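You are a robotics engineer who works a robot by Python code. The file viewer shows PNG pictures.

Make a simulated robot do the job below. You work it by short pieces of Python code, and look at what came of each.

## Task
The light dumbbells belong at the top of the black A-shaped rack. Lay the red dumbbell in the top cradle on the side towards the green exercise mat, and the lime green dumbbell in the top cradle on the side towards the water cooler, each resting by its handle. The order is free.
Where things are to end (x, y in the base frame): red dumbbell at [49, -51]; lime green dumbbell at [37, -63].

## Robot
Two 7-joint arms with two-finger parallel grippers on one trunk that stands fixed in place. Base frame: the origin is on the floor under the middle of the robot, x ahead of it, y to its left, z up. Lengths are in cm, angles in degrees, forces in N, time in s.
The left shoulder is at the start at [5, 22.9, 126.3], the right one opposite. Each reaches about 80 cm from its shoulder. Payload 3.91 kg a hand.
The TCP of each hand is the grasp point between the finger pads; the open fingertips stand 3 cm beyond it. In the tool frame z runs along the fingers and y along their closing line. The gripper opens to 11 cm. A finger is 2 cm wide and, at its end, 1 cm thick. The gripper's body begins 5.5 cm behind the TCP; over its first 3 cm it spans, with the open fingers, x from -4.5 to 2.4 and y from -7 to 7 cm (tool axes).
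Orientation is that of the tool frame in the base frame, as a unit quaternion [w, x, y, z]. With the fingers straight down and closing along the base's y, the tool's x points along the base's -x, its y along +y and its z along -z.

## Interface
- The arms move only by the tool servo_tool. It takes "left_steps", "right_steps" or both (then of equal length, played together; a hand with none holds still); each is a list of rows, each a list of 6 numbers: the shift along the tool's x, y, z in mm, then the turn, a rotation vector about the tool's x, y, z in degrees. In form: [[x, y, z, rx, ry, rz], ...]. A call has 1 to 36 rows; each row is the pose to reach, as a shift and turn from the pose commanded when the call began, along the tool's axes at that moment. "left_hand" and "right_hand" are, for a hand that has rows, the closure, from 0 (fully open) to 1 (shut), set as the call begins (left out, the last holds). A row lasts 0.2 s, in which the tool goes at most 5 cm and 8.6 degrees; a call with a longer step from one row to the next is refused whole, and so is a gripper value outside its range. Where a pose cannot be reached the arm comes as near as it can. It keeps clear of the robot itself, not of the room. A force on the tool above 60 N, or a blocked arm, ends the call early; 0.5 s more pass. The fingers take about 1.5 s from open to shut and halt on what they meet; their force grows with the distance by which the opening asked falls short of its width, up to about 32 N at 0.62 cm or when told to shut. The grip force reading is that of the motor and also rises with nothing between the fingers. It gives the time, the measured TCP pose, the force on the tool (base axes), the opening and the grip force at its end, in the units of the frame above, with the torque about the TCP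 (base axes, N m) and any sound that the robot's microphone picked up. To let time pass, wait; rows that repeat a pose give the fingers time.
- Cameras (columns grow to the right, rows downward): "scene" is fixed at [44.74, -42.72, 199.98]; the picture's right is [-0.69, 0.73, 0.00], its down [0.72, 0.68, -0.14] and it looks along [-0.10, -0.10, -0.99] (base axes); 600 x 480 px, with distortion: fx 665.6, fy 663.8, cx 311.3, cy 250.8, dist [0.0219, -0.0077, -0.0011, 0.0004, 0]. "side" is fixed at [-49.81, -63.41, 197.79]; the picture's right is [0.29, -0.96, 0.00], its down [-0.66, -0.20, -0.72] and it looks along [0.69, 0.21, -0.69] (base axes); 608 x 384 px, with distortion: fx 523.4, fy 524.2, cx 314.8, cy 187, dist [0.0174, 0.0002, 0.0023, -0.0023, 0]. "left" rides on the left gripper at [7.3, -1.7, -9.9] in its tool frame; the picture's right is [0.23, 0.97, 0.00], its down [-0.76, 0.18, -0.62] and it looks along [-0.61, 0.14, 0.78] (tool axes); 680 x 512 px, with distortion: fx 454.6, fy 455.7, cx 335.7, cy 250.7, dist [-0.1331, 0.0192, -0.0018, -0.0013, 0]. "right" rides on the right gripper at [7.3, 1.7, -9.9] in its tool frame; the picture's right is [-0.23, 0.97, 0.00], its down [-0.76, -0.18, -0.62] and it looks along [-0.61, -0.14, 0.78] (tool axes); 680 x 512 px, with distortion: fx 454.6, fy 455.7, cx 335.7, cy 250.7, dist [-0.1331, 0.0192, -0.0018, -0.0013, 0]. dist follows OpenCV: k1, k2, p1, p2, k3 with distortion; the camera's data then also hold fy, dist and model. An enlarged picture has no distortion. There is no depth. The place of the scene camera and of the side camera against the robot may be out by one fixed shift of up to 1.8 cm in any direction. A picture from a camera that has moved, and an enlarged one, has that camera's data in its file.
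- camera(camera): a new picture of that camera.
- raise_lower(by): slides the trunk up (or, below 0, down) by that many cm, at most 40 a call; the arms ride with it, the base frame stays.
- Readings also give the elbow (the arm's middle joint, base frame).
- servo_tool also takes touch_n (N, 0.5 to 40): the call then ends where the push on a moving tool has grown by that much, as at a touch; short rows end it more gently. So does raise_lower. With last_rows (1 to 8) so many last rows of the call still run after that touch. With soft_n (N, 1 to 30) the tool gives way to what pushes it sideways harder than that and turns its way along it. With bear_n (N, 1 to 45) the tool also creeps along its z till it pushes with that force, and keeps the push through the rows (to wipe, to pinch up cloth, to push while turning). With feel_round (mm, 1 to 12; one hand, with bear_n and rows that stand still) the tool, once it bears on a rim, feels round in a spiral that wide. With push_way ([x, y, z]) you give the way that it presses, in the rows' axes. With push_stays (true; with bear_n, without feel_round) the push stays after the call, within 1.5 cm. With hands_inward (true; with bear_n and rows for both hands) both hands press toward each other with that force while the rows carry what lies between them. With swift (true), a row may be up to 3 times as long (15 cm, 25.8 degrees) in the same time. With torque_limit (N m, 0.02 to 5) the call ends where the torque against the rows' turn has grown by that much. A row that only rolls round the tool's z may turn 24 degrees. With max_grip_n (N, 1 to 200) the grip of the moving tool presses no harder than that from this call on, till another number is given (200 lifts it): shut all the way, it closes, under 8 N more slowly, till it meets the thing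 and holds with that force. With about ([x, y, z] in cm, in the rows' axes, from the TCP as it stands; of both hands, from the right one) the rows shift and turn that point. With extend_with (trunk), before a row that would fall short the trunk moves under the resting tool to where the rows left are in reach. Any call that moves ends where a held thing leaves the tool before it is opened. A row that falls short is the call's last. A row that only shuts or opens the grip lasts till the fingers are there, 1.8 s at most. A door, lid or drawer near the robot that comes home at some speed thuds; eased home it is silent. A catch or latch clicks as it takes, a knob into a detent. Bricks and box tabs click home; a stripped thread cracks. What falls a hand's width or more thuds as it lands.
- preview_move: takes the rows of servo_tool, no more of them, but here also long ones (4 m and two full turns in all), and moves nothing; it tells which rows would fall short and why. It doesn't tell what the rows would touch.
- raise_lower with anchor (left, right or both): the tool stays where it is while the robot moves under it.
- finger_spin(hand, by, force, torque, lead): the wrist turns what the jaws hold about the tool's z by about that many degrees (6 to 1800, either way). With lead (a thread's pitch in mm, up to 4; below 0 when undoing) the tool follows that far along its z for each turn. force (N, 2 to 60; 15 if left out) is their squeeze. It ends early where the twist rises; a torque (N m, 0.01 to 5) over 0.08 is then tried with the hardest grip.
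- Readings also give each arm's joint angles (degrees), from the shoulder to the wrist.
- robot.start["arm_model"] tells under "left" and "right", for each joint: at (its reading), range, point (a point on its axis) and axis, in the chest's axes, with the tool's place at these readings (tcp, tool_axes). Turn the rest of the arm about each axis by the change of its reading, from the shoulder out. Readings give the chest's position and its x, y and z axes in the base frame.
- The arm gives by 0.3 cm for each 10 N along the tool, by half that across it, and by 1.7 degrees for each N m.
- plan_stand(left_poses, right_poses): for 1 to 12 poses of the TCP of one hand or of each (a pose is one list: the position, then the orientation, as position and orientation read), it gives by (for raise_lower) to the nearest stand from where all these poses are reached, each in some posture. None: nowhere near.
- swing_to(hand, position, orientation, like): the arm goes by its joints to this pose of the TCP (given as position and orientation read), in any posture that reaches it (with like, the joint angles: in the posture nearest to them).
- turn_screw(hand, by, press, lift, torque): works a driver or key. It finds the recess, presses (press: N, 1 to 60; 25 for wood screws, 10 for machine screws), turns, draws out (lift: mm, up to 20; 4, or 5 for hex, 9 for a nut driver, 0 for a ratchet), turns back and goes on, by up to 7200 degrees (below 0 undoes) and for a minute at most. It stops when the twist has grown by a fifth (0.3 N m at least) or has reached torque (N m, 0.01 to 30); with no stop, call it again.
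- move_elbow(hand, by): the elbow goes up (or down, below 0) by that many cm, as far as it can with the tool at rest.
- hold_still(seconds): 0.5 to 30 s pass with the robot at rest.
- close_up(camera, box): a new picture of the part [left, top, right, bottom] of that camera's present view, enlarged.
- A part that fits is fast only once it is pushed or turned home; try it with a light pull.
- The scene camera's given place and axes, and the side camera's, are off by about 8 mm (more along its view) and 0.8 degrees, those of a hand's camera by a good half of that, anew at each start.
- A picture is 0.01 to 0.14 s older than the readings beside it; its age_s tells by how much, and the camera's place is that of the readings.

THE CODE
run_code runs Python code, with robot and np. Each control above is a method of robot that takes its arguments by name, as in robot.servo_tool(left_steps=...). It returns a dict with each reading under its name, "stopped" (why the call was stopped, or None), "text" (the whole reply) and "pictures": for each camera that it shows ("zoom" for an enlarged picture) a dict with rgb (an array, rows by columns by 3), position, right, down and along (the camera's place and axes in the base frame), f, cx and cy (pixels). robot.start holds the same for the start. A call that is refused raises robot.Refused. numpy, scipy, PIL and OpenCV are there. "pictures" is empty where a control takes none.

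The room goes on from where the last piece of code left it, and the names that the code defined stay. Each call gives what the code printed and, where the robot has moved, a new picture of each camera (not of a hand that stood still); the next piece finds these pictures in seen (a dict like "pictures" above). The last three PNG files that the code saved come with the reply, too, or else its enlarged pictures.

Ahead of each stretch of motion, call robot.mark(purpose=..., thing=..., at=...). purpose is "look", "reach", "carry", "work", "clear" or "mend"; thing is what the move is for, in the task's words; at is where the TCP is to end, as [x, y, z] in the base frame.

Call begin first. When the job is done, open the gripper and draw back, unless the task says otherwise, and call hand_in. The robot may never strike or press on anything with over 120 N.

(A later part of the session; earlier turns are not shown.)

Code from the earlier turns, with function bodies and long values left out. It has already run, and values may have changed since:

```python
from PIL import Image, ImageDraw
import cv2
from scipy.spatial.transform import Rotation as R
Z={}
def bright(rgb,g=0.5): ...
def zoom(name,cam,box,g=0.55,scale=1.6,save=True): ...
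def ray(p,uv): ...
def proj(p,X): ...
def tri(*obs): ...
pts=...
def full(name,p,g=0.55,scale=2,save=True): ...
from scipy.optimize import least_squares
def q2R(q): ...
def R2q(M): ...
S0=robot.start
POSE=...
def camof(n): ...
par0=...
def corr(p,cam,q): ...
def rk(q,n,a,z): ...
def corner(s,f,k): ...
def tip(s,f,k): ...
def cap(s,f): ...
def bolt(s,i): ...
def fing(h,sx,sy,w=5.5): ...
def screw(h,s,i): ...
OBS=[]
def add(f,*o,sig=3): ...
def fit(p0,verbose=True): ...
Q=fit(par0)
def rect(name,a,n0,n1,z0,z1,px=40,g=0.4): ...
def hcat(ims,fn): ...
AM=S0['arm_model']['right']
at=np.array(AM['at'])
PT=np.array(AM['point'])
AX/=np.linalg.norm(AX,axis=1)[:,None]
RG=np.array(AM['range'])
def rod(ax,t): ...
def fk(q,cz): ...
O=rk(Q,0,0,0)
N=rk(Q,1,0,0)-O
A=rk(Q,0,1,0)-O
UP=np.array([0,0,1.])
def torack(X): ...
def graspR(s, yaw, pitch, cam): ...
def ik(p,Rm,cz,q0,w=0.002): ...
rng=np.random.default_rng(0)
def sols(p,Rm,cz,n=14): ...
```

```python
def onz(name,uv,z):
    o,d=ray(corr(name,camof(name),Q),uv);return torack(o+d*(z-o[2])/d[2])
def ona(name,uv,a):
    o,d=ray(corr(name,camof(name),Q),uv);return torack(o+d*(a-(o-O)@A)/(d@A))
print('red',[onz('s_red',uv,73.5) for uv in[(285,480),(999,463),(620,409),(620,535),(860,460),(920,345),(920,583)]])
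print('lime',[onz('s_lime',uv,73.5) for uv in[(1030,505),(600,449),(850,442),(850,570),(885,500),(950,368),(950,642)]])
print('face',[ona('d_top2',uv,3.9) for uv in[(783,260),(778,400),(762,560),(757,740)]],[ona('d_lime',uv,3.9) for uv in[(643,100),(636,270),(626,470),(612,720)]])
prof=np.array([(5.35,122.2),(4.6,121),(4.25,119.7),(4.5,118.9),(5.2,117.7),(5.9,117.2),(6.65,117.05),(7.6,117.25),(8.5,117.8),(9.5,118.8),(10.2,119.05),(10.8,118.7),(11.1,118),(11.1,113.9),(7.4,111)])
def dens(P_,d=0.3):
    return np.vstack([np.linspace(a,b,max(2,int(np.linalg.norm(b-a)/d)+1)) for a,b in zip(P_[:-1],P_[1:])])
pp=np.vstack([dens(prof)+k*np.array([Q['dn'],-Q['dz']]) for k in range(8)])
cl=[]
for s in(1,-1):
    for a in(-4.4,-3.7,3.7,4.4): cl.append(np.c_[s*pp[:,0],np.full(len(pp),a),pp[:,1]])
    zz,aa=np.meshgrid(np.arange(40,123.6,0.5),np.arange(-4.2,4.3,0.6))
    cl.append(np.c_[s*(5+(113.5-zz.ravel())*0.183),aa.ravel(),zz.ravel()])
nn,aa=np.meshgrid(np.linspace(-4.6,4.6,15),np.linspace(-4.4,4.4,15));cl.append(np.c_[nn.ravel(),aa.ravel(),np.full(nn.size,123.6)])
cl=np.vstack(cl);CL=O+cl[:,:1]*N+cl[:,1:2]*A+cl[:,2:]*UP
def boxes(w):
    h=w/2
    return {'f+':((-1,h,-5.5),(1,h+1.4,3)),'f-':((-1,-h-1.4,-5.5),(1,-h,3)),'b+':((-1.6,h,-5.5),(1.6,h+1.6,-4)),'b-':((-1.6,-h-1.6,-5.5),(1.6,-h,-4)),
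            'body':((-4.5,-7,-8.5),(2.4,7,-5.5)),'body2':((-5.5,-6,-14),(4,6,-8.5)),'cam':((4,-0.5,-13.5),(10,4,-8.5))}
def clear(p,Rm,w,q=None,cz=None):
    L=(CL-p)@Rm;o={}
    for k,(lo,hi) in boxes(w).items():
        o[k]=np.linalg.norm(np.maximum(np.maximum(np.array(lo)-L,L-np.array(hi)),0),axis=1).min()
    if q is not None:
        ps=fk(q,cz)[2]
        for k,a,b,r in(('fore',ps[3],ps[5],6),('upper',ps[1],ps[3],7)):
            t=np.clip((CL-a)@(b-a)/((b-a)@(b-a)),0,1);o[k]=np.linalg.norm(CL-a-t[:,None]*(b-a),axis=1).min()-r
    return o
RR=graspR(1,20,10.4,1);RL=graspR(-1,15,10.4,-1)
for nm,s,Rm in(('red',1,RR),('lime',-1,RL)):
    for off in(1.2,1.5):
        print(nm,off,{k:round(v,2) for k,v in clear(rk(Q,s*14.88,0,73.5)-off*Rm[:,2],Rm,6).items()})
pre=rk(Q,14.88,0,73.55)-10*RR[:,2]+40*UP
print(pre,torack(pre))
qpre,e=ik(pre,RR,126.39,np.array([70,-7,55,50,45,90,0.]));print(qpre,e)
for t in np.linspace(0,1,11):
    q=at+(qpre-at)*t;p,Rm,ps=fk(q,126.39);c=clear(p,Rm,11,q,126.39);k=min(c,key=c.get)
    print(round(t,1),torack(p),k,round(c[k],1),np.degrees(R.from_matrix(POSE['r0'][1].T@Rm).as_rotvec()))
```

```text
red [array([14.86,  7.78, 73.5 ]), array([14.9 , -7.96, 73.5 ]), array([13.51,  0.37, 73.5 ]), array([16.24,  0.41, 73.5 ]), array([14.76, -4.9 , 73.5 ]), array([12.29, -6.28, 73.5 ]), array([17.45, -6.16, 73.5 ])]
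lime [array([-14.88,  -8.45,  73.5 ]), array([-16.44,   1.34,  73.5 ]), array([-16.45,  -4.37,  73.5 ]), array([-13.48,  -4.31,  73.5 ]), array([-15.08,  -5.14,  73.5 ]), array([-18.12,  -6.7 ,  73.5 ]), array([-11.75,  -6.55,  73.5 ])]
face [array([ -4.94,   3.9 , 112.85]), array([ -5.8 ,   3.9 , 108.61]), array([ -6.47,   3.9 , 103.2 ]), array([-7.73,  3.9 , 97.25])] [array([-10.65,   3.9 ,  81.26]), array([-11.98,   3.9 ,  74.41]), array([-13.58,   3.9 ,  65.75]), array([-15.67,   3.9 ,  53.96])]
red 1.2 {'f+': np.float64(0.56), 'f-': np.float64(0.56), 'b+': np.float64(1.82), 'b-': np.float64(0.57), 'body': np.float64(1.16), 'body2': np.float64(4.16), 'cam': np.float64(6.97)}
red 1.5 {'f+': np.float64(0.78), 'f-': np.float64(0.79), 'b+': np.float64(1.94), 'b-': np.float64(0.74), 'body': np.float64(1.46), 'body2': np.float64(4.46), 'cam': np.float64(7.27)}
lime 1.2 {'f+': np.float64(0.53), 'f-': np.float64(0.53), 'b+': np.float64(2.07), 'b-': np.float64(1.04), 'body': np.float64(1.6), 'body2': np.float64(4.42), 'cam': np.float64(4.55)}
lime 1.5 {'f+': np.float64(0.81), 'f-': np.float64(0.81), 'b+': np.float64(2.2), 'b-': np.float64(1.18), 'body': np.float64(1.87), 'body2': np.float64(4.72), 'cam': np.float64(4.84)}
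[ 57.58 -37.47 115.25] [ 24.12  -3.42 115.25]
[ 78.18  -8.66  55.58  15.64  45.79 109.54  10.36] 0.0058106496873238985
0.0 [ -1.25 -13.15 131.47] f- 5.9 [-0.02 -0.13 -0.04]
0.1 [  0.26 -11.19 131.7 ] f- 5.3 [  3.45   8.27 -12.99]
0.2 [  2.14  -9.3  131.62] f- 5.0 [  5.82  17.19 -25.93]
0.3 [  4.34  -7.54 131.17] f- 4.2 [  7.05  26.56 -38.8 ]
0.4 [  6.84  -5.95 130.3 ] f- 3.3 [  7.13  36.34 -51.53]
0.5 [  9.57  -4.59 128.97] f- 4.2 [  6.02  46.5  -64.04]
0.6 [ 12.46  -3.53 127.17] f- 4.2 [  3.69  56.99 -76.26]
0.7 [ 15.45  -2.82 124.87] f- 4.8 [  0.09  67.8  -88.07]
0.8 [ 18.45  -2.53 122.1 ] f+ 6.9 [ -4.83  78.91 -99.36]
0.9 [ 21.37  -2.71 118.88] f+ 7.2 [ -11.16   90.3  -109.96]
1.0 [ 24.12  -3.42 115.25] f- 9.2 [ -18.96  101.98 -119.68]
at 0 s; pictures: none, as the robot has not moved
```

```python
from scipy.spatial.transform import Slerp
from scipy.interpolate import PchipInterpolator
ST={'p':np.array(S0['right_position']),'R':q2R(S0['right_orientation']),'last':S0}
def rows_of(path):
    return [list(map(float,np.r_[10*ST['R'].T@(p-ST['p']),np.degrees(R.from_matrix(ST['R'].T@Rm).as_rotvec())])) for p,Rm in path]
def ease(n,a=0.22):
    t=(np.arange(n)+0.5)/n;v=np.minimum(1,np.minimum(t,1-t)/a);s=np.cumsum(v);return s/s[-1]
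def bez(ps,t):
    ps=[np.array(p,float) for p in ps]
    while len(ps)>1: ps=[a+(b-a)*t for a,b in zip(ps[:-1],ps[1:])]
    return ps[0]
def slerp(Ra,Rb,t): return Ra@R.from_rotvec(t*R.from_matrix(Ra.T@Rb).as_rotvec()).as_matrix()
def show(r):
    ST['last']=r
    p=np.array(r['right_position']);Rm=q2R(r['right_orientation'])
    print('t',r['time'],'stopped',r['stopped'],'| rack',torack(p),'err',p-ST['p'],'rot err',np.degrees(R.from_matrix(ST['R'].T@Rm).as_rotvec()))
    print(' F',r['right_contact_force'],'T',r['right_torque'],'w',r['right_grip_width'],'gf',r['right_finger_force'],'q',r['right_joint angles'],'elbow',torack(r['right_elbow']),'chest',r['chest position'])
    ex=[l for l in r['text'].splitlines() if not l.startswith(('left_','right_','chest','time','trunk'))]
    if ex: print(ex)
def go(path,**kw):
    r=robot.servo_tool(right_steps=rows_of(path),**kw)
    if r['stopped']: ST['p']=np.array(r['right_position']);ST['R']=q2R(r['right_orientation'])
    else: ST['p'],ST['R']=path[-1]
    show(r);return r
def check(path,w,every=2,q=None,cz=None):
    q=np.array(ST['last']['right_joint angles']) if q is None else q; cz=cz or ST['last']['chest position'][2]
    for i,(p,Rm) in enumerate(path):
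        q,e=ik(p,Rm,cz,q);c=clear(p,Rm,w,q,cz);k=min(c,key=c.get)
        if i%every==0 or i==len(path)-1: print(i,torack(p),k,round(c[k],1),q.round(),round(e,2))
    return q
RRp=graspR(1,27,10.4,1)
HR=rk(Q,14.88,0.0,73.55)
preR=HR-9.5*RRp[:,2]+0.5*A
path=[(bez([ST['p'],rk(Q,17,-14,132),preR+40*UP],t),slerp(ST['R'],RRp,t)) for t in ease(25)]
check(path,9)
print(robot.preview_move(right_steps=rows_of(path))['text'])
print(robot.plan_stand(right_poses=[list(preR)+R2q(RRp),list(HR-1.4*RR[:,2])+R2q(RR)])['text'])
```

```text
0 [ -0.99 -13.17 131.3 ] f- 6.1 [110.  -7.  66.  93.  66. 113.  84.] 0.0
2 [  0.34 -13.21 131.32] f- 6.0 [109.  -8.  67.  91.  64. 114.  82.] 0.0
4 [  2.9  -13.21 131.22] f- 5.6 [110. -11.  71.  85.  57. 114.  79.] 0.0
6 [  6.21 -13.   130.76] f- 4.8 [110. -14.  78.  78.  49. 114.  75.] 0.0
8 [  9.26 -12.56 129.93] f- 4.7 [110. -16.  85.  70.  40. 114.  70.] 0.0
10 [ 12.07 -11.9  128.73] f- 5.7 [109. -17.  92.  62.  32. 114.  65.] 0.0
12 [ 14.63 -11.   127.17] f- 4.9 [105. -18.  95.  55.  25. 114.  57.] 0.0
14 [ 16.93  -9.87 125.23] f- 5.1 [101. -19.  96.  49.  20. 112.  48.] 0.0
16 [ 18.99  -8.51 122.92] f- 6.4 [ 96. -20.  97.  45.  15. 108.  39.] 0.0
18 [ 20.79  -6.92 120.25] f+ 8.2 [ 92. -22.  98.  43.  10. 102.  29.] 0.0
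20 [ 22.22  -5.27 117.5 ] f+ 7.7 [ 93. -22. 112.  43.  -5.  94.  26.] 0.0
22 [ 22.97  -4.19 115.7 ] f+ 8.0 [ 93. -22. 118.  44. -12.  89.  24.] 0.0
24 [ 23.21  -3.81 115.08] f+ 8.3 [ 93. -22. 120.  44. -15.  87.  23.] 0.0
every row is in reach
by: -40.0
at 0 s; pictures: scene, side
```

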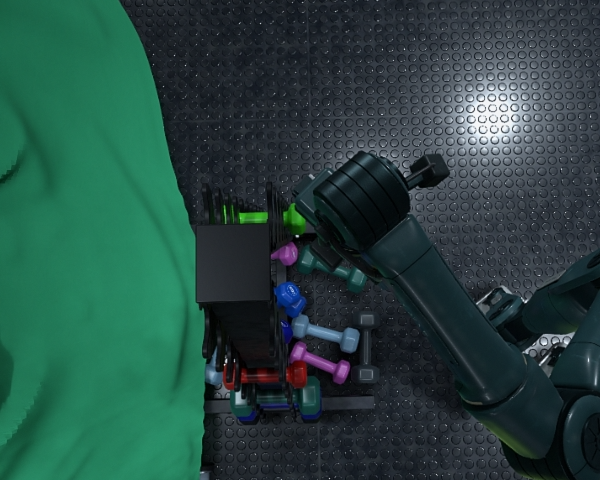

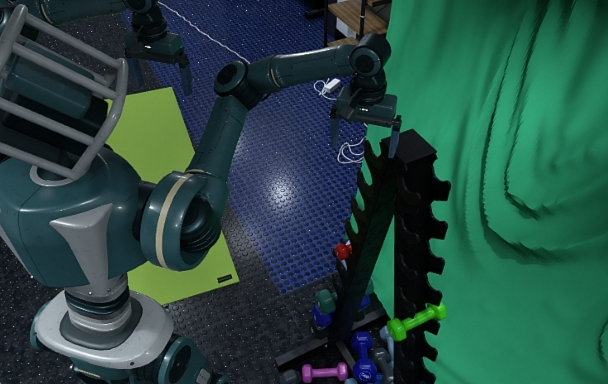

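```python
GR=HR-1.4*RR[:,2]+0.15*A
robot.mark(purpose='reach',thing='red dumbbell',at=[float(v) for v in GR])
r=go(path,right_hand=0.45)
```

```text
t 5.5 stopped None | rack [ 23.11  -3.79 115.16] err [-0.06 -0.08  0.08] rot err [0.02 0.25 0.36]
 F [0.6, 0.2, -0.6] T [0.01, 0.0, 0.03] w 6.07 gf 0.1 q [89.7, -23.7, 110.5, 45.1, -6.2, 85.7, 19.2] elbow [ 25.48 -38.01 125.4 ] chest [0.07, -0.01, 126.3]
["right joints allow a turn about the tool's z of: [150.0, -200.0]"]
at 6 s; pictures: scene, right, side
```

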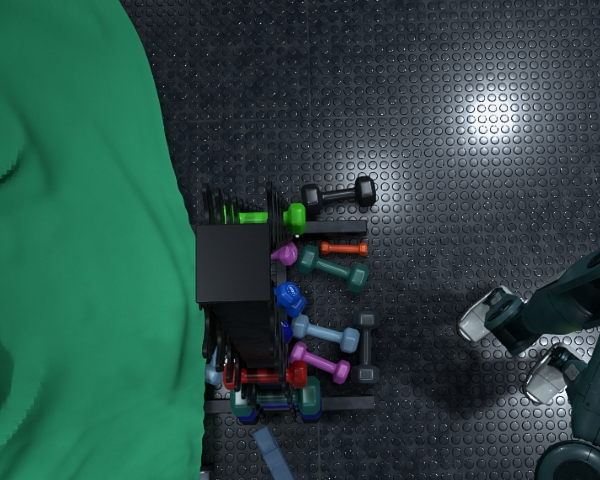

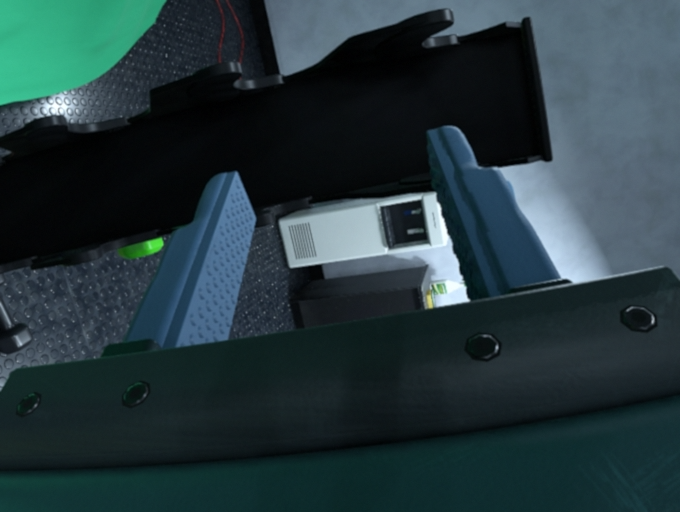

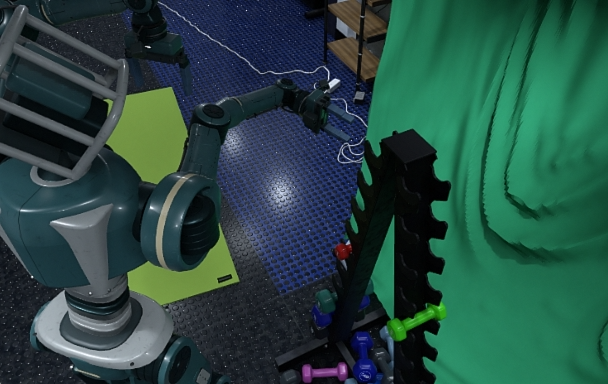

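```python
def overlay(name,p,extra=(),g=0.45,scale=2,w=None):
    full(name,p,g,scale,save=False);c=corr(name,camof(name),Q)
    im=Image.fromarray(bright(p['rgb'],g));im=im.resize((int(im.width*scale),int(im.height*scale)),Image.LANCZOS);d=ImageDraw.Draw(im)
    def dots(X,col,r=1):
        X=np.array(X);dd=X-c['position'];X=X[(dd@c['along'])/np.linalg.norm(dd,axis=1)>0.65]
        if len(X):
            for u,v in proj(c,X): d.ellipse([u-r,v-r,u+r,v+r],fill=col)
    for s in(1,-1):
        for a in(-4.08,4.08): dots([rk(Q,s*n,a,z) for n,z in pp[::2]],(255,255,0) if s>0 else (0,255,255))
    dots([cap(s,f)(Q) for s in(1,-1) for f in(1,-1)],(255,0,0),3)
    L=ST['last'];pt=np.array(L['right_position']);Rm=q2R(L['right_orientation']);h=L['right_grip_width']/2
    dots([pt+Rm@np.array([x,y,z]) for x in(-1,1) for y in(-h,h) for z in(3,0)],(255,0,255),3)
    for X in extra: dots(X,(255,255,255),2)
    im.save(name+'.png')
overlay('r1',seen['right'])
p=zoom('s_1','scene',[200,370,337,480],save=False);overlay('s_1',p)
print([round(min(clear(ST['p']-d*UP,ST['R'],6).values()),1) for d in range(0,41,4)])
```

```text
s_1 (479, 600, 3) {'position': array([ 44.74, -42.72, 199.98]), 'right': array([-0.69,  0.73,  0.  ]), 'down': array([ 0.72,  0.68, -0.14]), 'along': array([-0.1 , -0.1 , -0.99]), 'f': 2896.3, 'cx': 485.9, 'cy': -520.2, 'age_s': 0.113, 'scale': 1.6}
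[np.float64(8.3), np.float64(7.6), np.float64(7.0), np.float64(6.2), np.float64(5.5), np.float64(4.8), np.float64(4.1), np.float64(3.4), np.float64(2.6), np.float64(1.9), np.float64(1.4)]
at 6 s; pictures: r1.png, s_1.png
```

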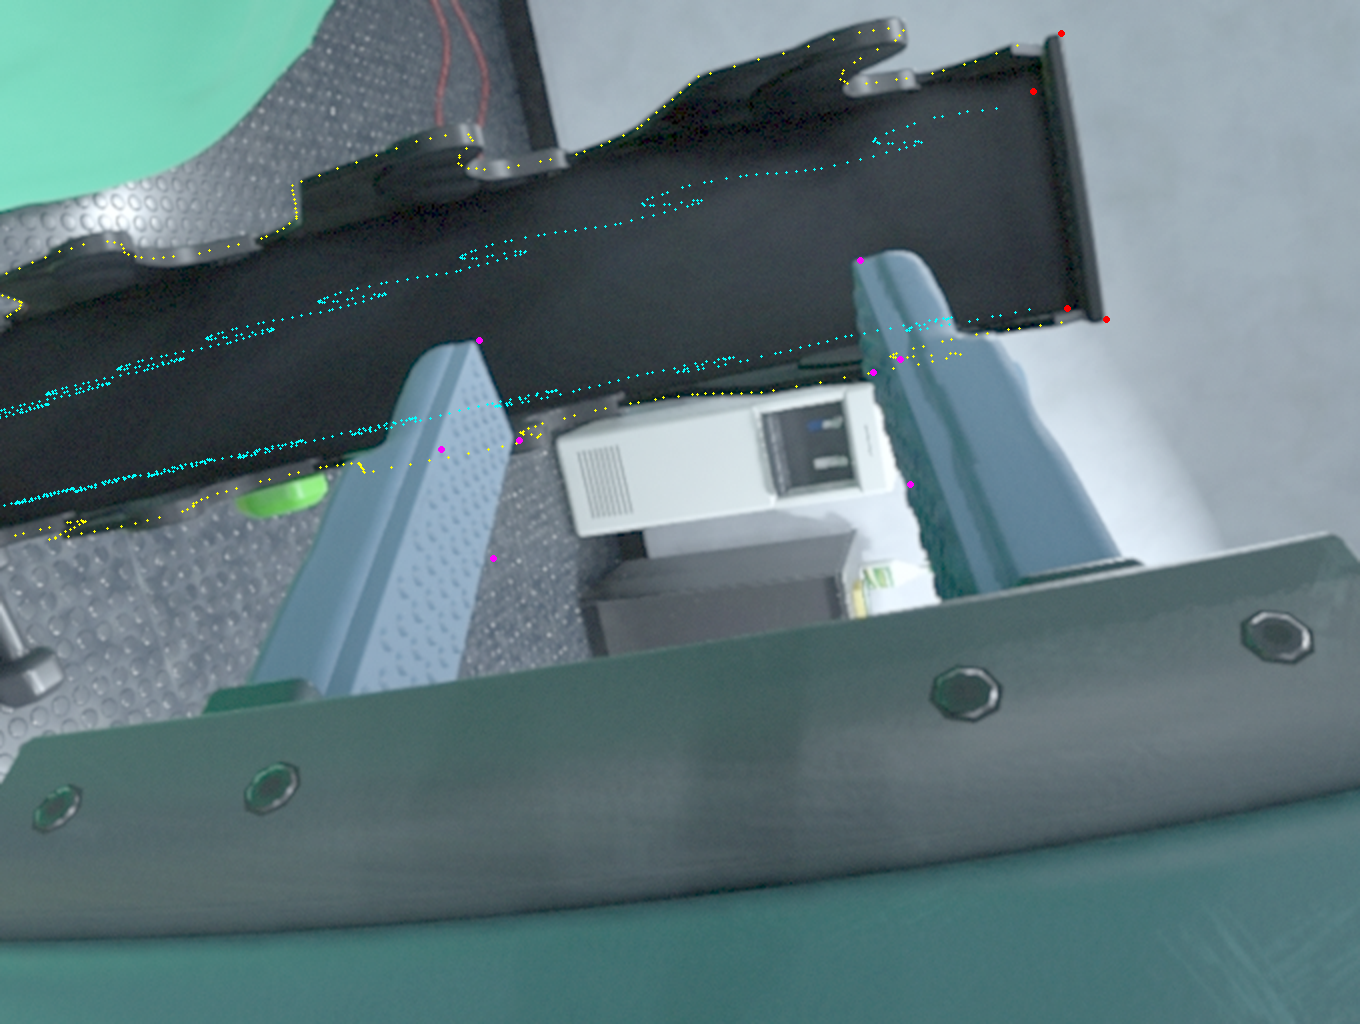

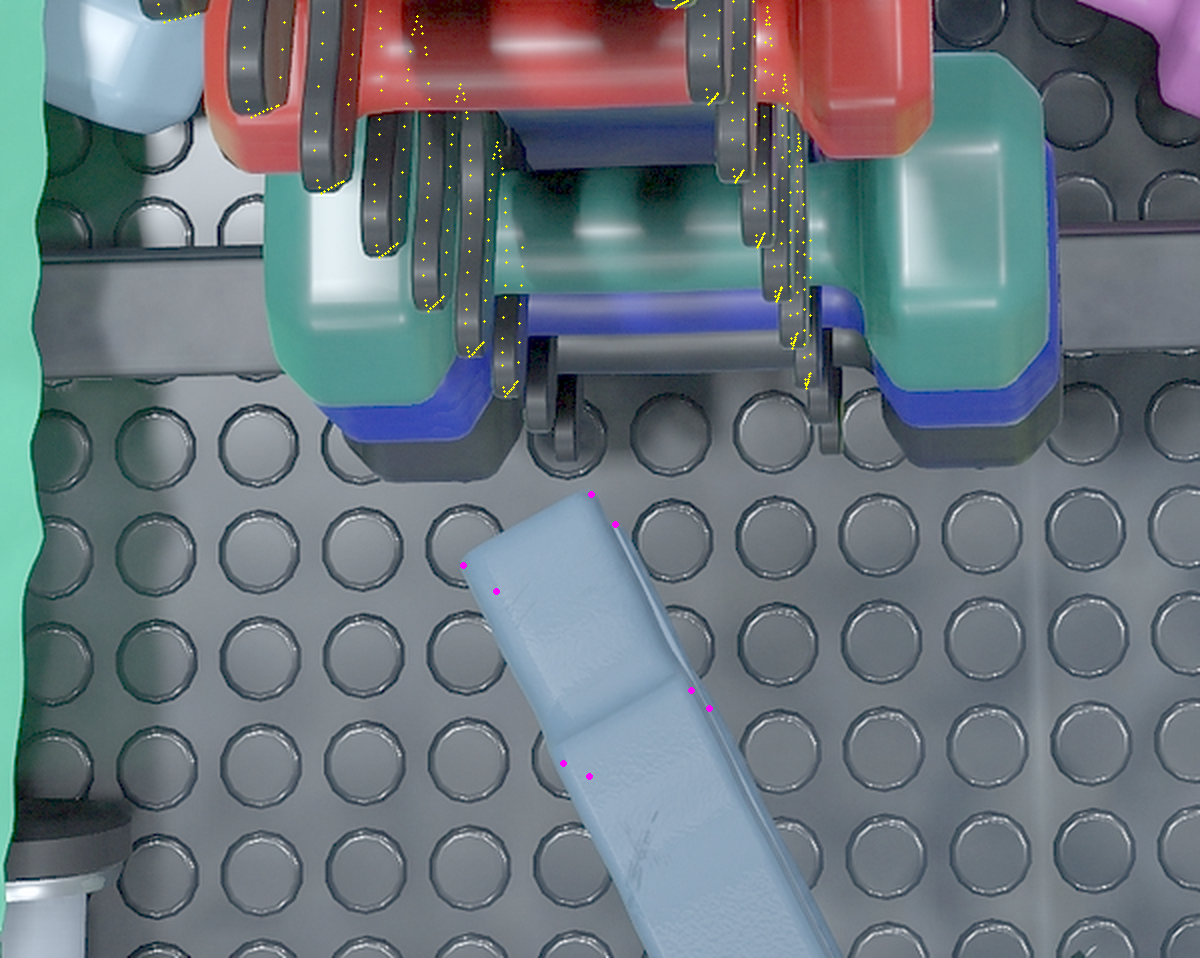

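```python
def trunk(by,**kw):
    r=robot.raise_lower(by=by,**kw);ST['p']=ST['p']+by*UP;show(r);return r
r=trunk(-39)
def cyl(c,r,a0,a1):
    return [c+a*A+r*(np.cos(t)*N+np.sin(t)*UP) for a in np.linspace(a0,a1,3) for t in np.linspace(0,2*np.pi,30)]
p=robot.camera(camera='right')['pictures']['right'];overlay('r2',p,[cyl(HR,1.37,-3,3)])
p=zoom('s_2','scene',[200,340,337,450],save=False);overlay('s_2',p,[cyl(HR,1.37,-3,3)])
```

```text
t 10.8 stopped None | rack [23.06 -3.78 76.4 ] err [-0.08 -0.12  0.32] rot err [0.02 0.25 0.36]
 F [-0.6, -0.4, -0.6] T [-0.01, 0.02, 0.02] w 6.07 gf 0.0 q [90.0, -23.6, 111.2, 44.9, -6.9, 85.9, 19.5] elbow [ 25.39 -37.82  86.43] chest [0.05, -0.14, 87.24]
s_2 (479, 600, 3) {'position': array([ 44.74, -42.72, 199.98]), 'right': array([-0.69,  0.73,  0.  ]), 'down': array([ 0.72,  0.68, -0.14]), 'along': array([-0.1 , -0.1 , -0.99]), 'f': 2894.0, 'cx': 486.0, 'cy': -389.0, 'age_s': 0.063, 'scale': 1.6}
at 11 s; pictures: scene, right, left, side, r2.png, s_2.png
```

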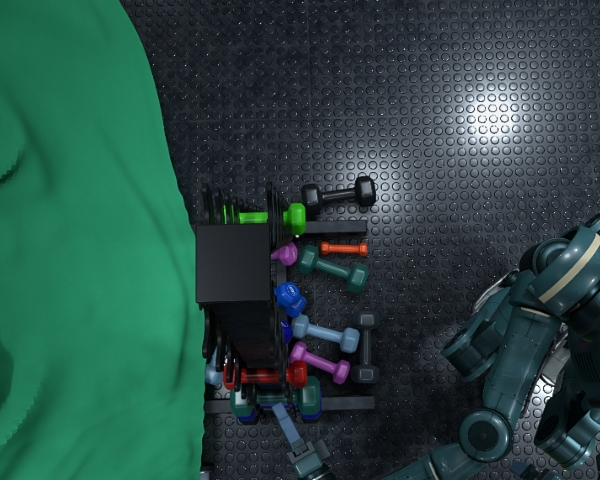

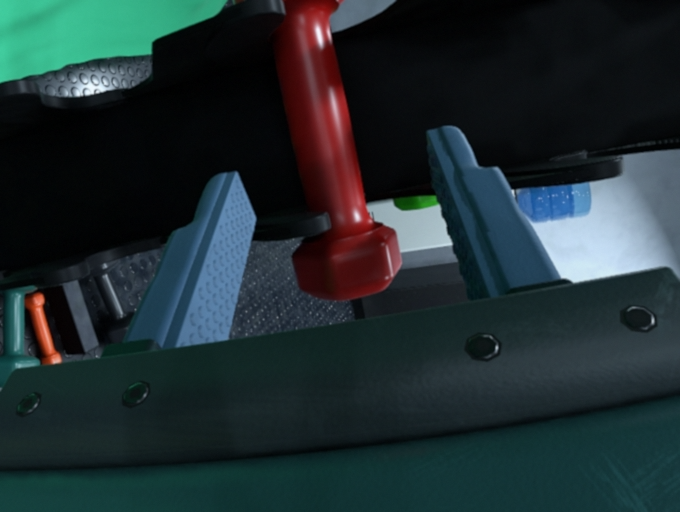

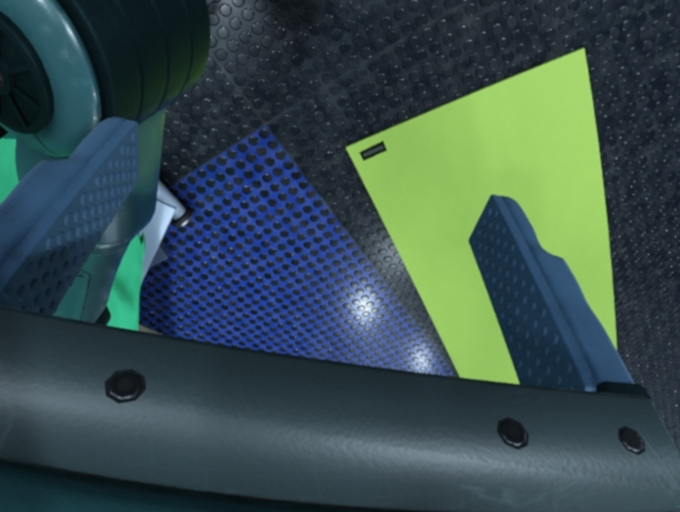

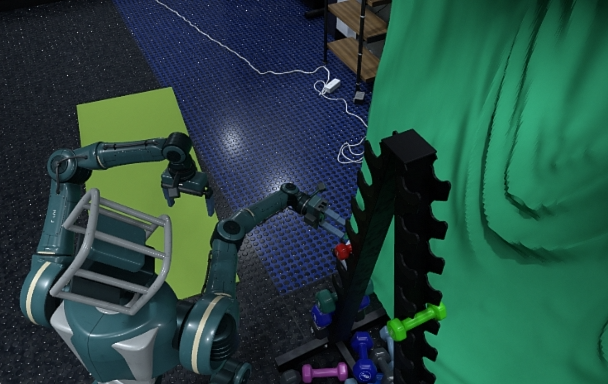

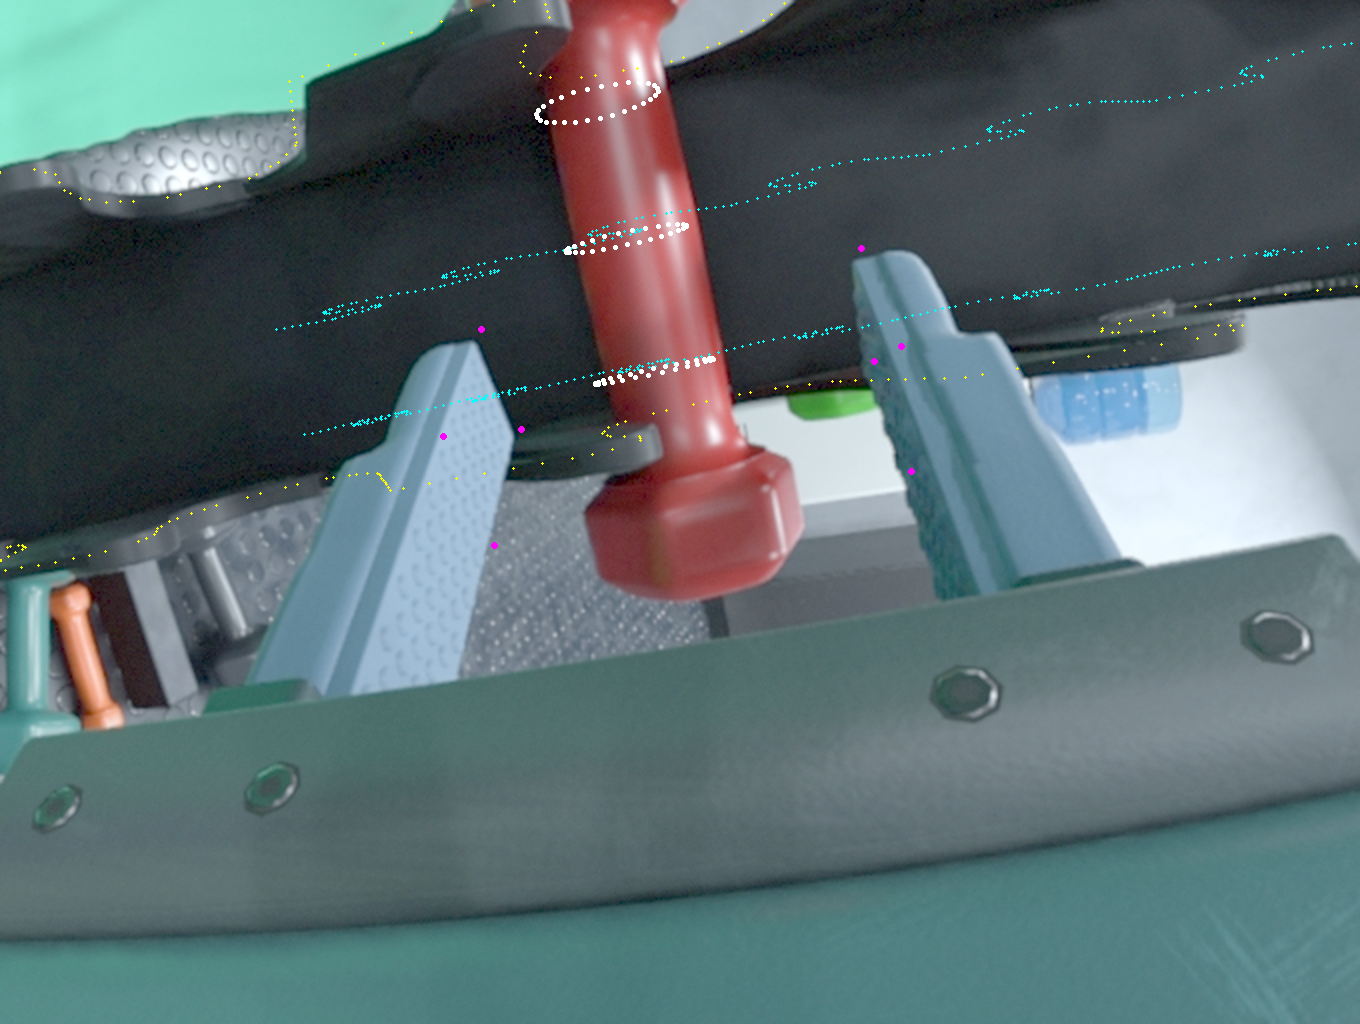

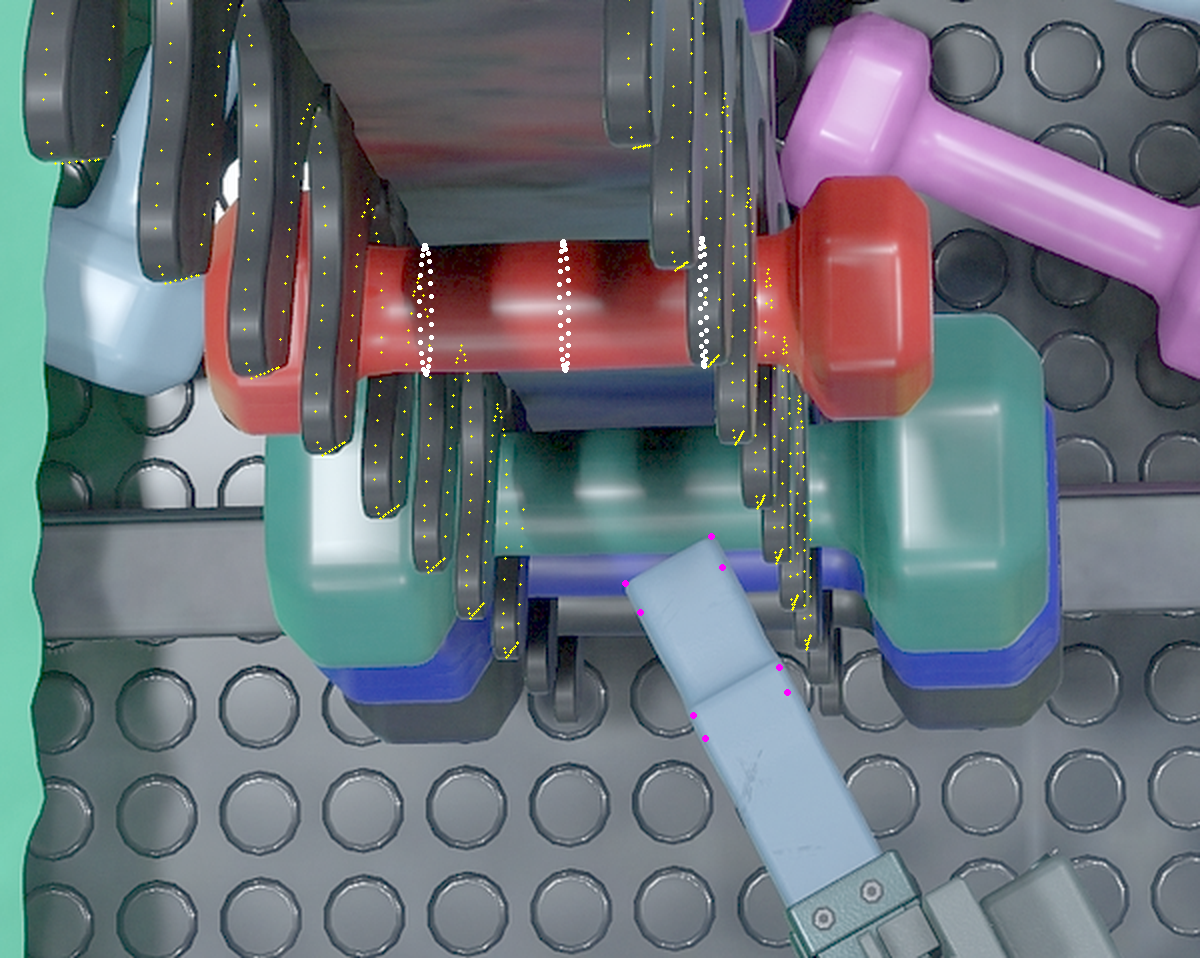

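```python
c0=corr('r0','right',Q);p0,R0=POSE['r0']
CT={k:R0.T@c0[k] for k in('right','down','along')};CT['position']=R0.T@(c0['position']-p0)
n0=Z['r0'];NT={k:R0.T@n0[k] for k in('right','down','along')};NT['position']=R0.T@(n0['position']-p0);print(NT,CT)
def handcam(name,p,Rm):
    c=dict(Z[name]);c['position']=p+Rm@CT['position']
    for k in('right','down','along'):c[k]=Rm@CT[k]
    return c
def onn(c,uv,n):
    o,d=ray(c,uv);return torack(o+d*(n-(o-O)@N)/(d@N))
L=ST['last']
for nm,c in(('cmd',handcam('r2',ST['p'],ST['R'])),('meas',handcam('r2',np.array(L['right_position']),q2R(L['right_orientation']))),('cam',corr('r2','right',Q))):
    print(nm,torack(c['position']),[onn(c,uv,14.88) for uv in[(551,130),(674,105),(608,390),(725,368)]])
print(proj(handcam('r2',ST['p'],ST['R']),[ST['p']+ST['R']@np.array([x,y,3]) for x in(-.96,.96) for y in(-3.03,3.03)]))
HR=rk(Q,14.88,0,73.65);GR=HR-1.3*RR[:,2]+0.15*A
path=[(bez([ST['p'],GR-4*RR[:,2]+0.2*A,GR],t),slerp(ST['R'],RR,min(1,t*1.15))) for t in ease(9,0.35)]
check(path,6.1,1)
print(robot.preview_move(right_steps=rows_of(path))['text'])
```

```text
{'right': array([-0.22,  0.97,  0.  ]), 'down': array([-0.76, -0.18, -0.62]), 'along': array([-0.61, -0.14,  0.78]), 'position': array([  7.41,   1.76, -10.09])} {'right': array([-0.23,  0.97,  0.  ]), 'down': array([-0.76, -0.18, -0.63]), 'along': array([-0.61, -0.14,  0.78]), 'position': array([  7.2 ,   1.68, -10.02])}
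cmd [34.89 -1.95 79.93] [array([14.88,  2.87, 72.15]), array([14.88,  2.65, 75.07]), array([14.88, -3.16, 72.18]), array([14.88, -3.17, 75.05])]
meas [34.75 -1.98 80.3 ] [array([14.88,  2.93, 72.53]), array([14.88,  2.69, 75.44]), array([14.88, -3.07, 72.53]), array([14.88, -3.09, 75.38])]
cam [34.64 -2.1  80.1 ] [array([14.88,  2.75, 72.35]), array([14.88,  2.51, 75.24]), array([14.88, -3.22, 72.35]), array([14.88, -3.23, 75.18])]
[[514.4  437.1 ]
 [862.38 369.23]
 [475.93 342.1 ]
 [849.25 263.37]]
0 [23.02 -3.69 76.  ] f- 1.3 [ 92. -22. 119.  44. -13.  87.  22.] 0.0
1 [22.46 -3.32 75.76] f- 1.0 [ 92. -21. 119.  44. -13.  87.  22.] 0.0
2 [21.52 -2.74 75.38] f- 1.1 [ 91. -20. 119.  43. -13.  87.  22.] 0.0
3 [20.32 -2.07 74.96] f- 1.1 [ 91. -18. 119.  43. -13.  87.  22.] 0.0
4 [19.1  -1.47 74.58] f- 1.2 [ 90. -16. 119.  42. -13.  87.  22.] 0.0
5 [17.87 -0.93 74.25] f- 1.3 [ 90. -15. 119.  42. -13.  87.  22.] 0.0
6 [16.88 -0.56 74.03] f- 1.3 [ 90. -14. 119.  42. -13.  87.  22.] 0.0
7 [16.28 -0.36 73.91] b- 0.8 [ 90. -14. 119.  43. -13.  86.  22.] 0.0
8 [16.08 -0.29 73.87] f+ 0.6 [ 90. -14. 119.  44. -13.  85.  22.] 0.0
every row is in reach
at 11 s; pictures: scene, side
```

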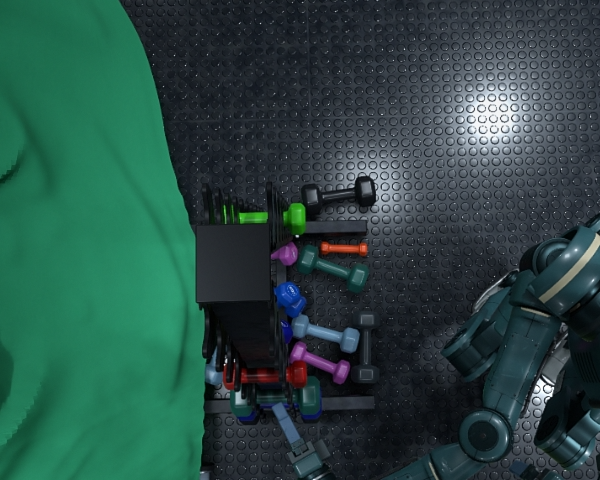

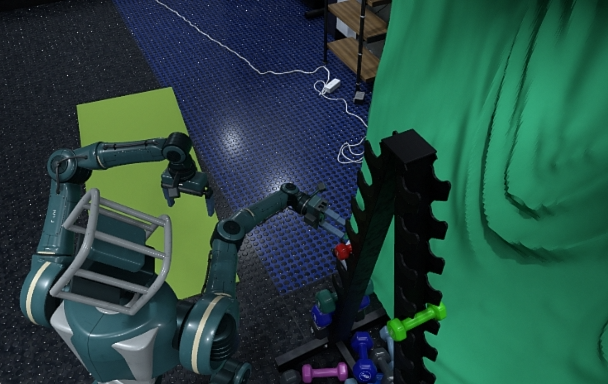

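```python
robot.mark(purpose='reach',thing='red dumbbell',at=[float(v) for v in GR])
r=go(path)
p=zoom('s_3','scene',[200,340,337,450],save=False);overlay('s_3',p,[cyl(HR,1.37,-3,3)])
```

```text
t 13.0 stopped None | rack [16.   -0.29 74.16] err [-0.05 -0.06  0.29] rot err [-0.01  0.06  0.34]
 F [-0.6, -0.6, -0.5] T [-0.02, -0.01, 0.0] w 6.07 gf 0.1 q [87.3, -14.9, 110.0, 44.0, -4.8, 84.5, 19.4] elbow [ 23.08 -33.64  84.94] chest [0.06, -0.14, 87.24]
["right joints allow a turn about the tool's z of: [170.0, -200.0]"]
s_3 (479, 600, 3) {'position': array([ 44.74, -42.72, 199.98]), 'right': array([-0.69,  0.73,  0.  ]), 'down': array([ 0.72,  0.68, -0.14]), 'along': array([-0.1 , -0.1 , -0.99]), 'f': 2894.0, 'cx': 486.0, 'cy': -389.0, 'age_s': 0.097, 'scale': 1.6}
at 13 s; pictures: scene, right, side, s_3.png
```

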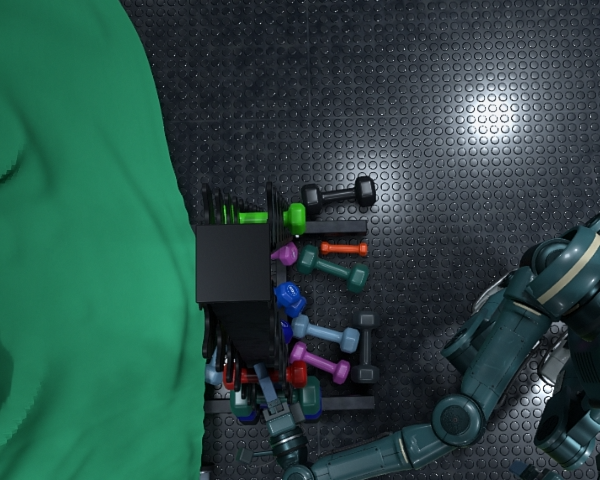

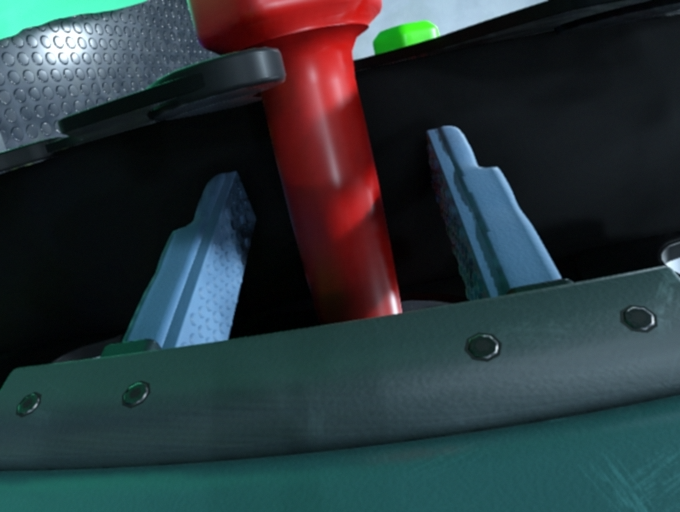

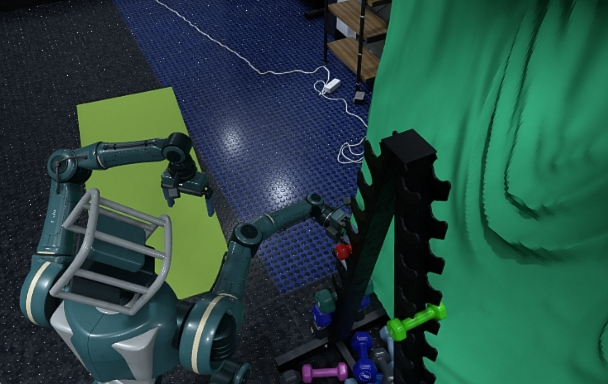

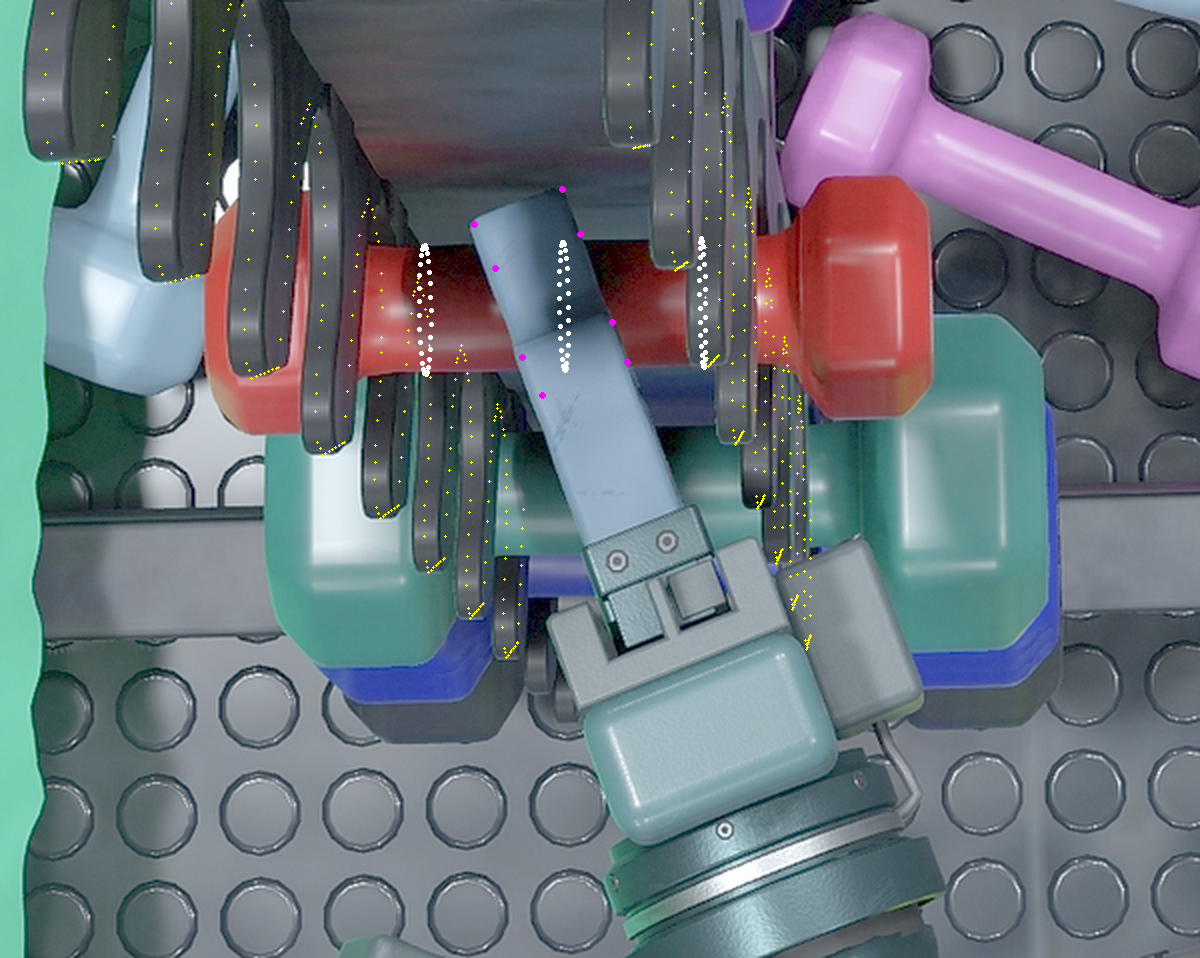

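```python
r=go([(ST['p'],ST['R'])],right_hand=1.0)
def hclear(c,rad):
    n,a,z=torack(c);return np.linalg.norm(pp-np.array([abs(n),z]),axis=1).min()-rad
offs=[bez([(0,0),(0,1.8),(2,4.0),(6,4.9)],t) for t in ease(9,0.35)]
path=[(GR+o[0]*N+o[1]*UP,RR) for o in offs]
print([round(hclear(HR+o[0]*N+o[1]*UP,1.4),1) for o in offs])
check(path,2.8,2)
print(robot.preview_move(right_steps=rows_of(path))['text'])
```

```text
t 13.9 stopped None | rack [16.   -0.29 74.17] err [-0.05 -0.06  0.3 ] rot err [-0.01  0.06  0.34]
 F [-1.0, 0.6, -0.3] T [0.01, 0.02, -0.03] w 2.64 gf 32.3 q [87.3, -14.9, 110.0, 44.1, -4.8, 84.4, 19.3] elbow [ 23.18 -34.12  85.27] chest [0.06, -0.14, 87.24]
["right joints allow a turn about the tool's z of: [170.0, -200.0]"]
[np.float64(0.2), np.float64(0.6), np.float64(1.1), np.float64(1.1), np.float64(1.0), np.float64(1.3), np.float64(1.7), np.float64(2.3), np.float64(2.6)]
0 [16.09 -0.29 74.02] b- 0.6 [ 87. -15. 110.  44.  -5.  85.  19.] 0.0
2 [16.44 -0.29 75.23] b- 0.9 [ 88. -15. 110.  44.  -5.  85.  18.] 0.0
4 [18.14 -0.29 77.1 ] f+ 2.0 [ 89. -14. 110.  38.  -5.  90.  16.] 0.0
6 [20.85 -0.29 78.43] f+ 2.1 [ 88.  -9. 109.  23.  -6. 100.  14.] 0.0
8 [22.08 -0.29 78.77] f+ 2.8 [ 86.  -2. 109.   8.  -6. 108.  13.] 0.25
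every row is in reach
at 14 s; pictures: scene, right, side
```

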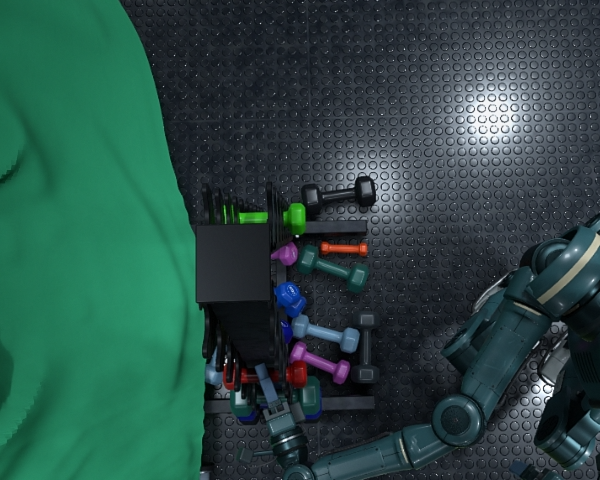

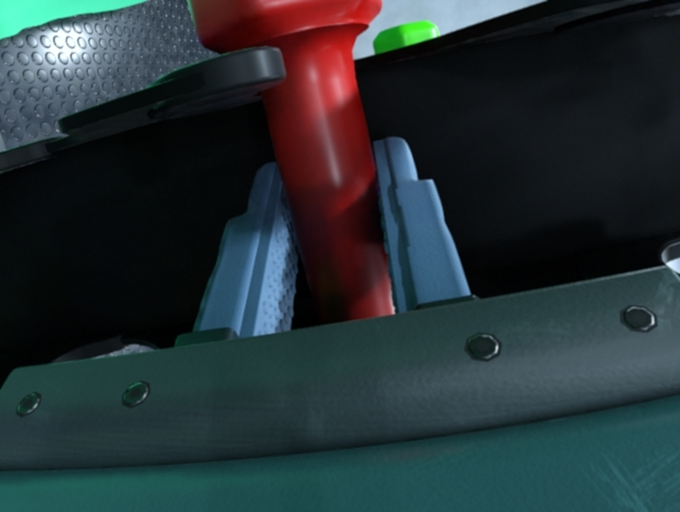

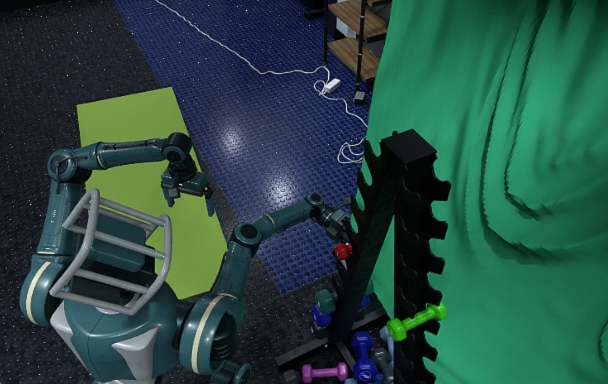

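```python
HinT=RR.T@(HR-GR)
ts=ease(9,0.35)
path=[]
for t,o in zip(ts,offs):
    Rm=graspR(1,20+5*max(0,(t-0.45)/0.55),10.4,1)
    path.append((HR+o[0]*N+o[1]*UP-Rm@HinT,Rm))
check(path,2.8,4)
TR=rk(Q,6.68,0,118.5)
robot.mark(purpose='carry',thing='red dumbbell',at=[float(v) for v in TR-RR@HinT])
r=go(path)
p=zoom('s_4','scene',[200,340,337,450],save=False);overlay('s_4',p,[cyl(ST['p']+ST['R']@HinT,1.37,0,0)])
```

```text
0 [16.09 -0.29 74.02] b- 0.6 [ 87. -15. 110.  44.  -5.  85.  19.] 0.0
4 [18.13 -0.32 77.1 ] f+ 2.0 [ 90. -15. 109.  41.  -6.  87.  16.] 0.0
8 [22.05 -0.4  78.77] f+ 2.8 [ 90. -14. 109.  31.  -6.  92.  15.] 0.0
t 16.2 stopped None | rack [21.92 -0.22 78.77] err [ 0.04 -0.22  0.  ] rot err [ 0.42 -0.18  0.06]
 F [0.2, 0.3, -9.8] T [0.07, -0.07, -0.01] w 2.64 gf 31.8 q [89.8, -14.2, 107.8, 31.5, -5.0, 92.0, 14.4] elbow [ 22.88 -33.32  86.46] chest [0.01, -0.09, 87.32]
["right joints allow a turn about the tool's z of: [160.0, -190.0]"]
s_4 (479, 600, 3) {'position': array([ 44.74, -42.72, 199.98]), 'right': array([-0.69,  0.73,  0.  ]), 'down': array([ 0.72,  0.68, -0.14]), 'along': array([-0.1 , -0.1 , -0.99]), 'f': 2894.0, 'cx': 486.0, 'cy': -389.0, 'age_s': 0.093, 'scale': 1.6}
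at 16 s; pictures: scene, right, side, s_4.png
```

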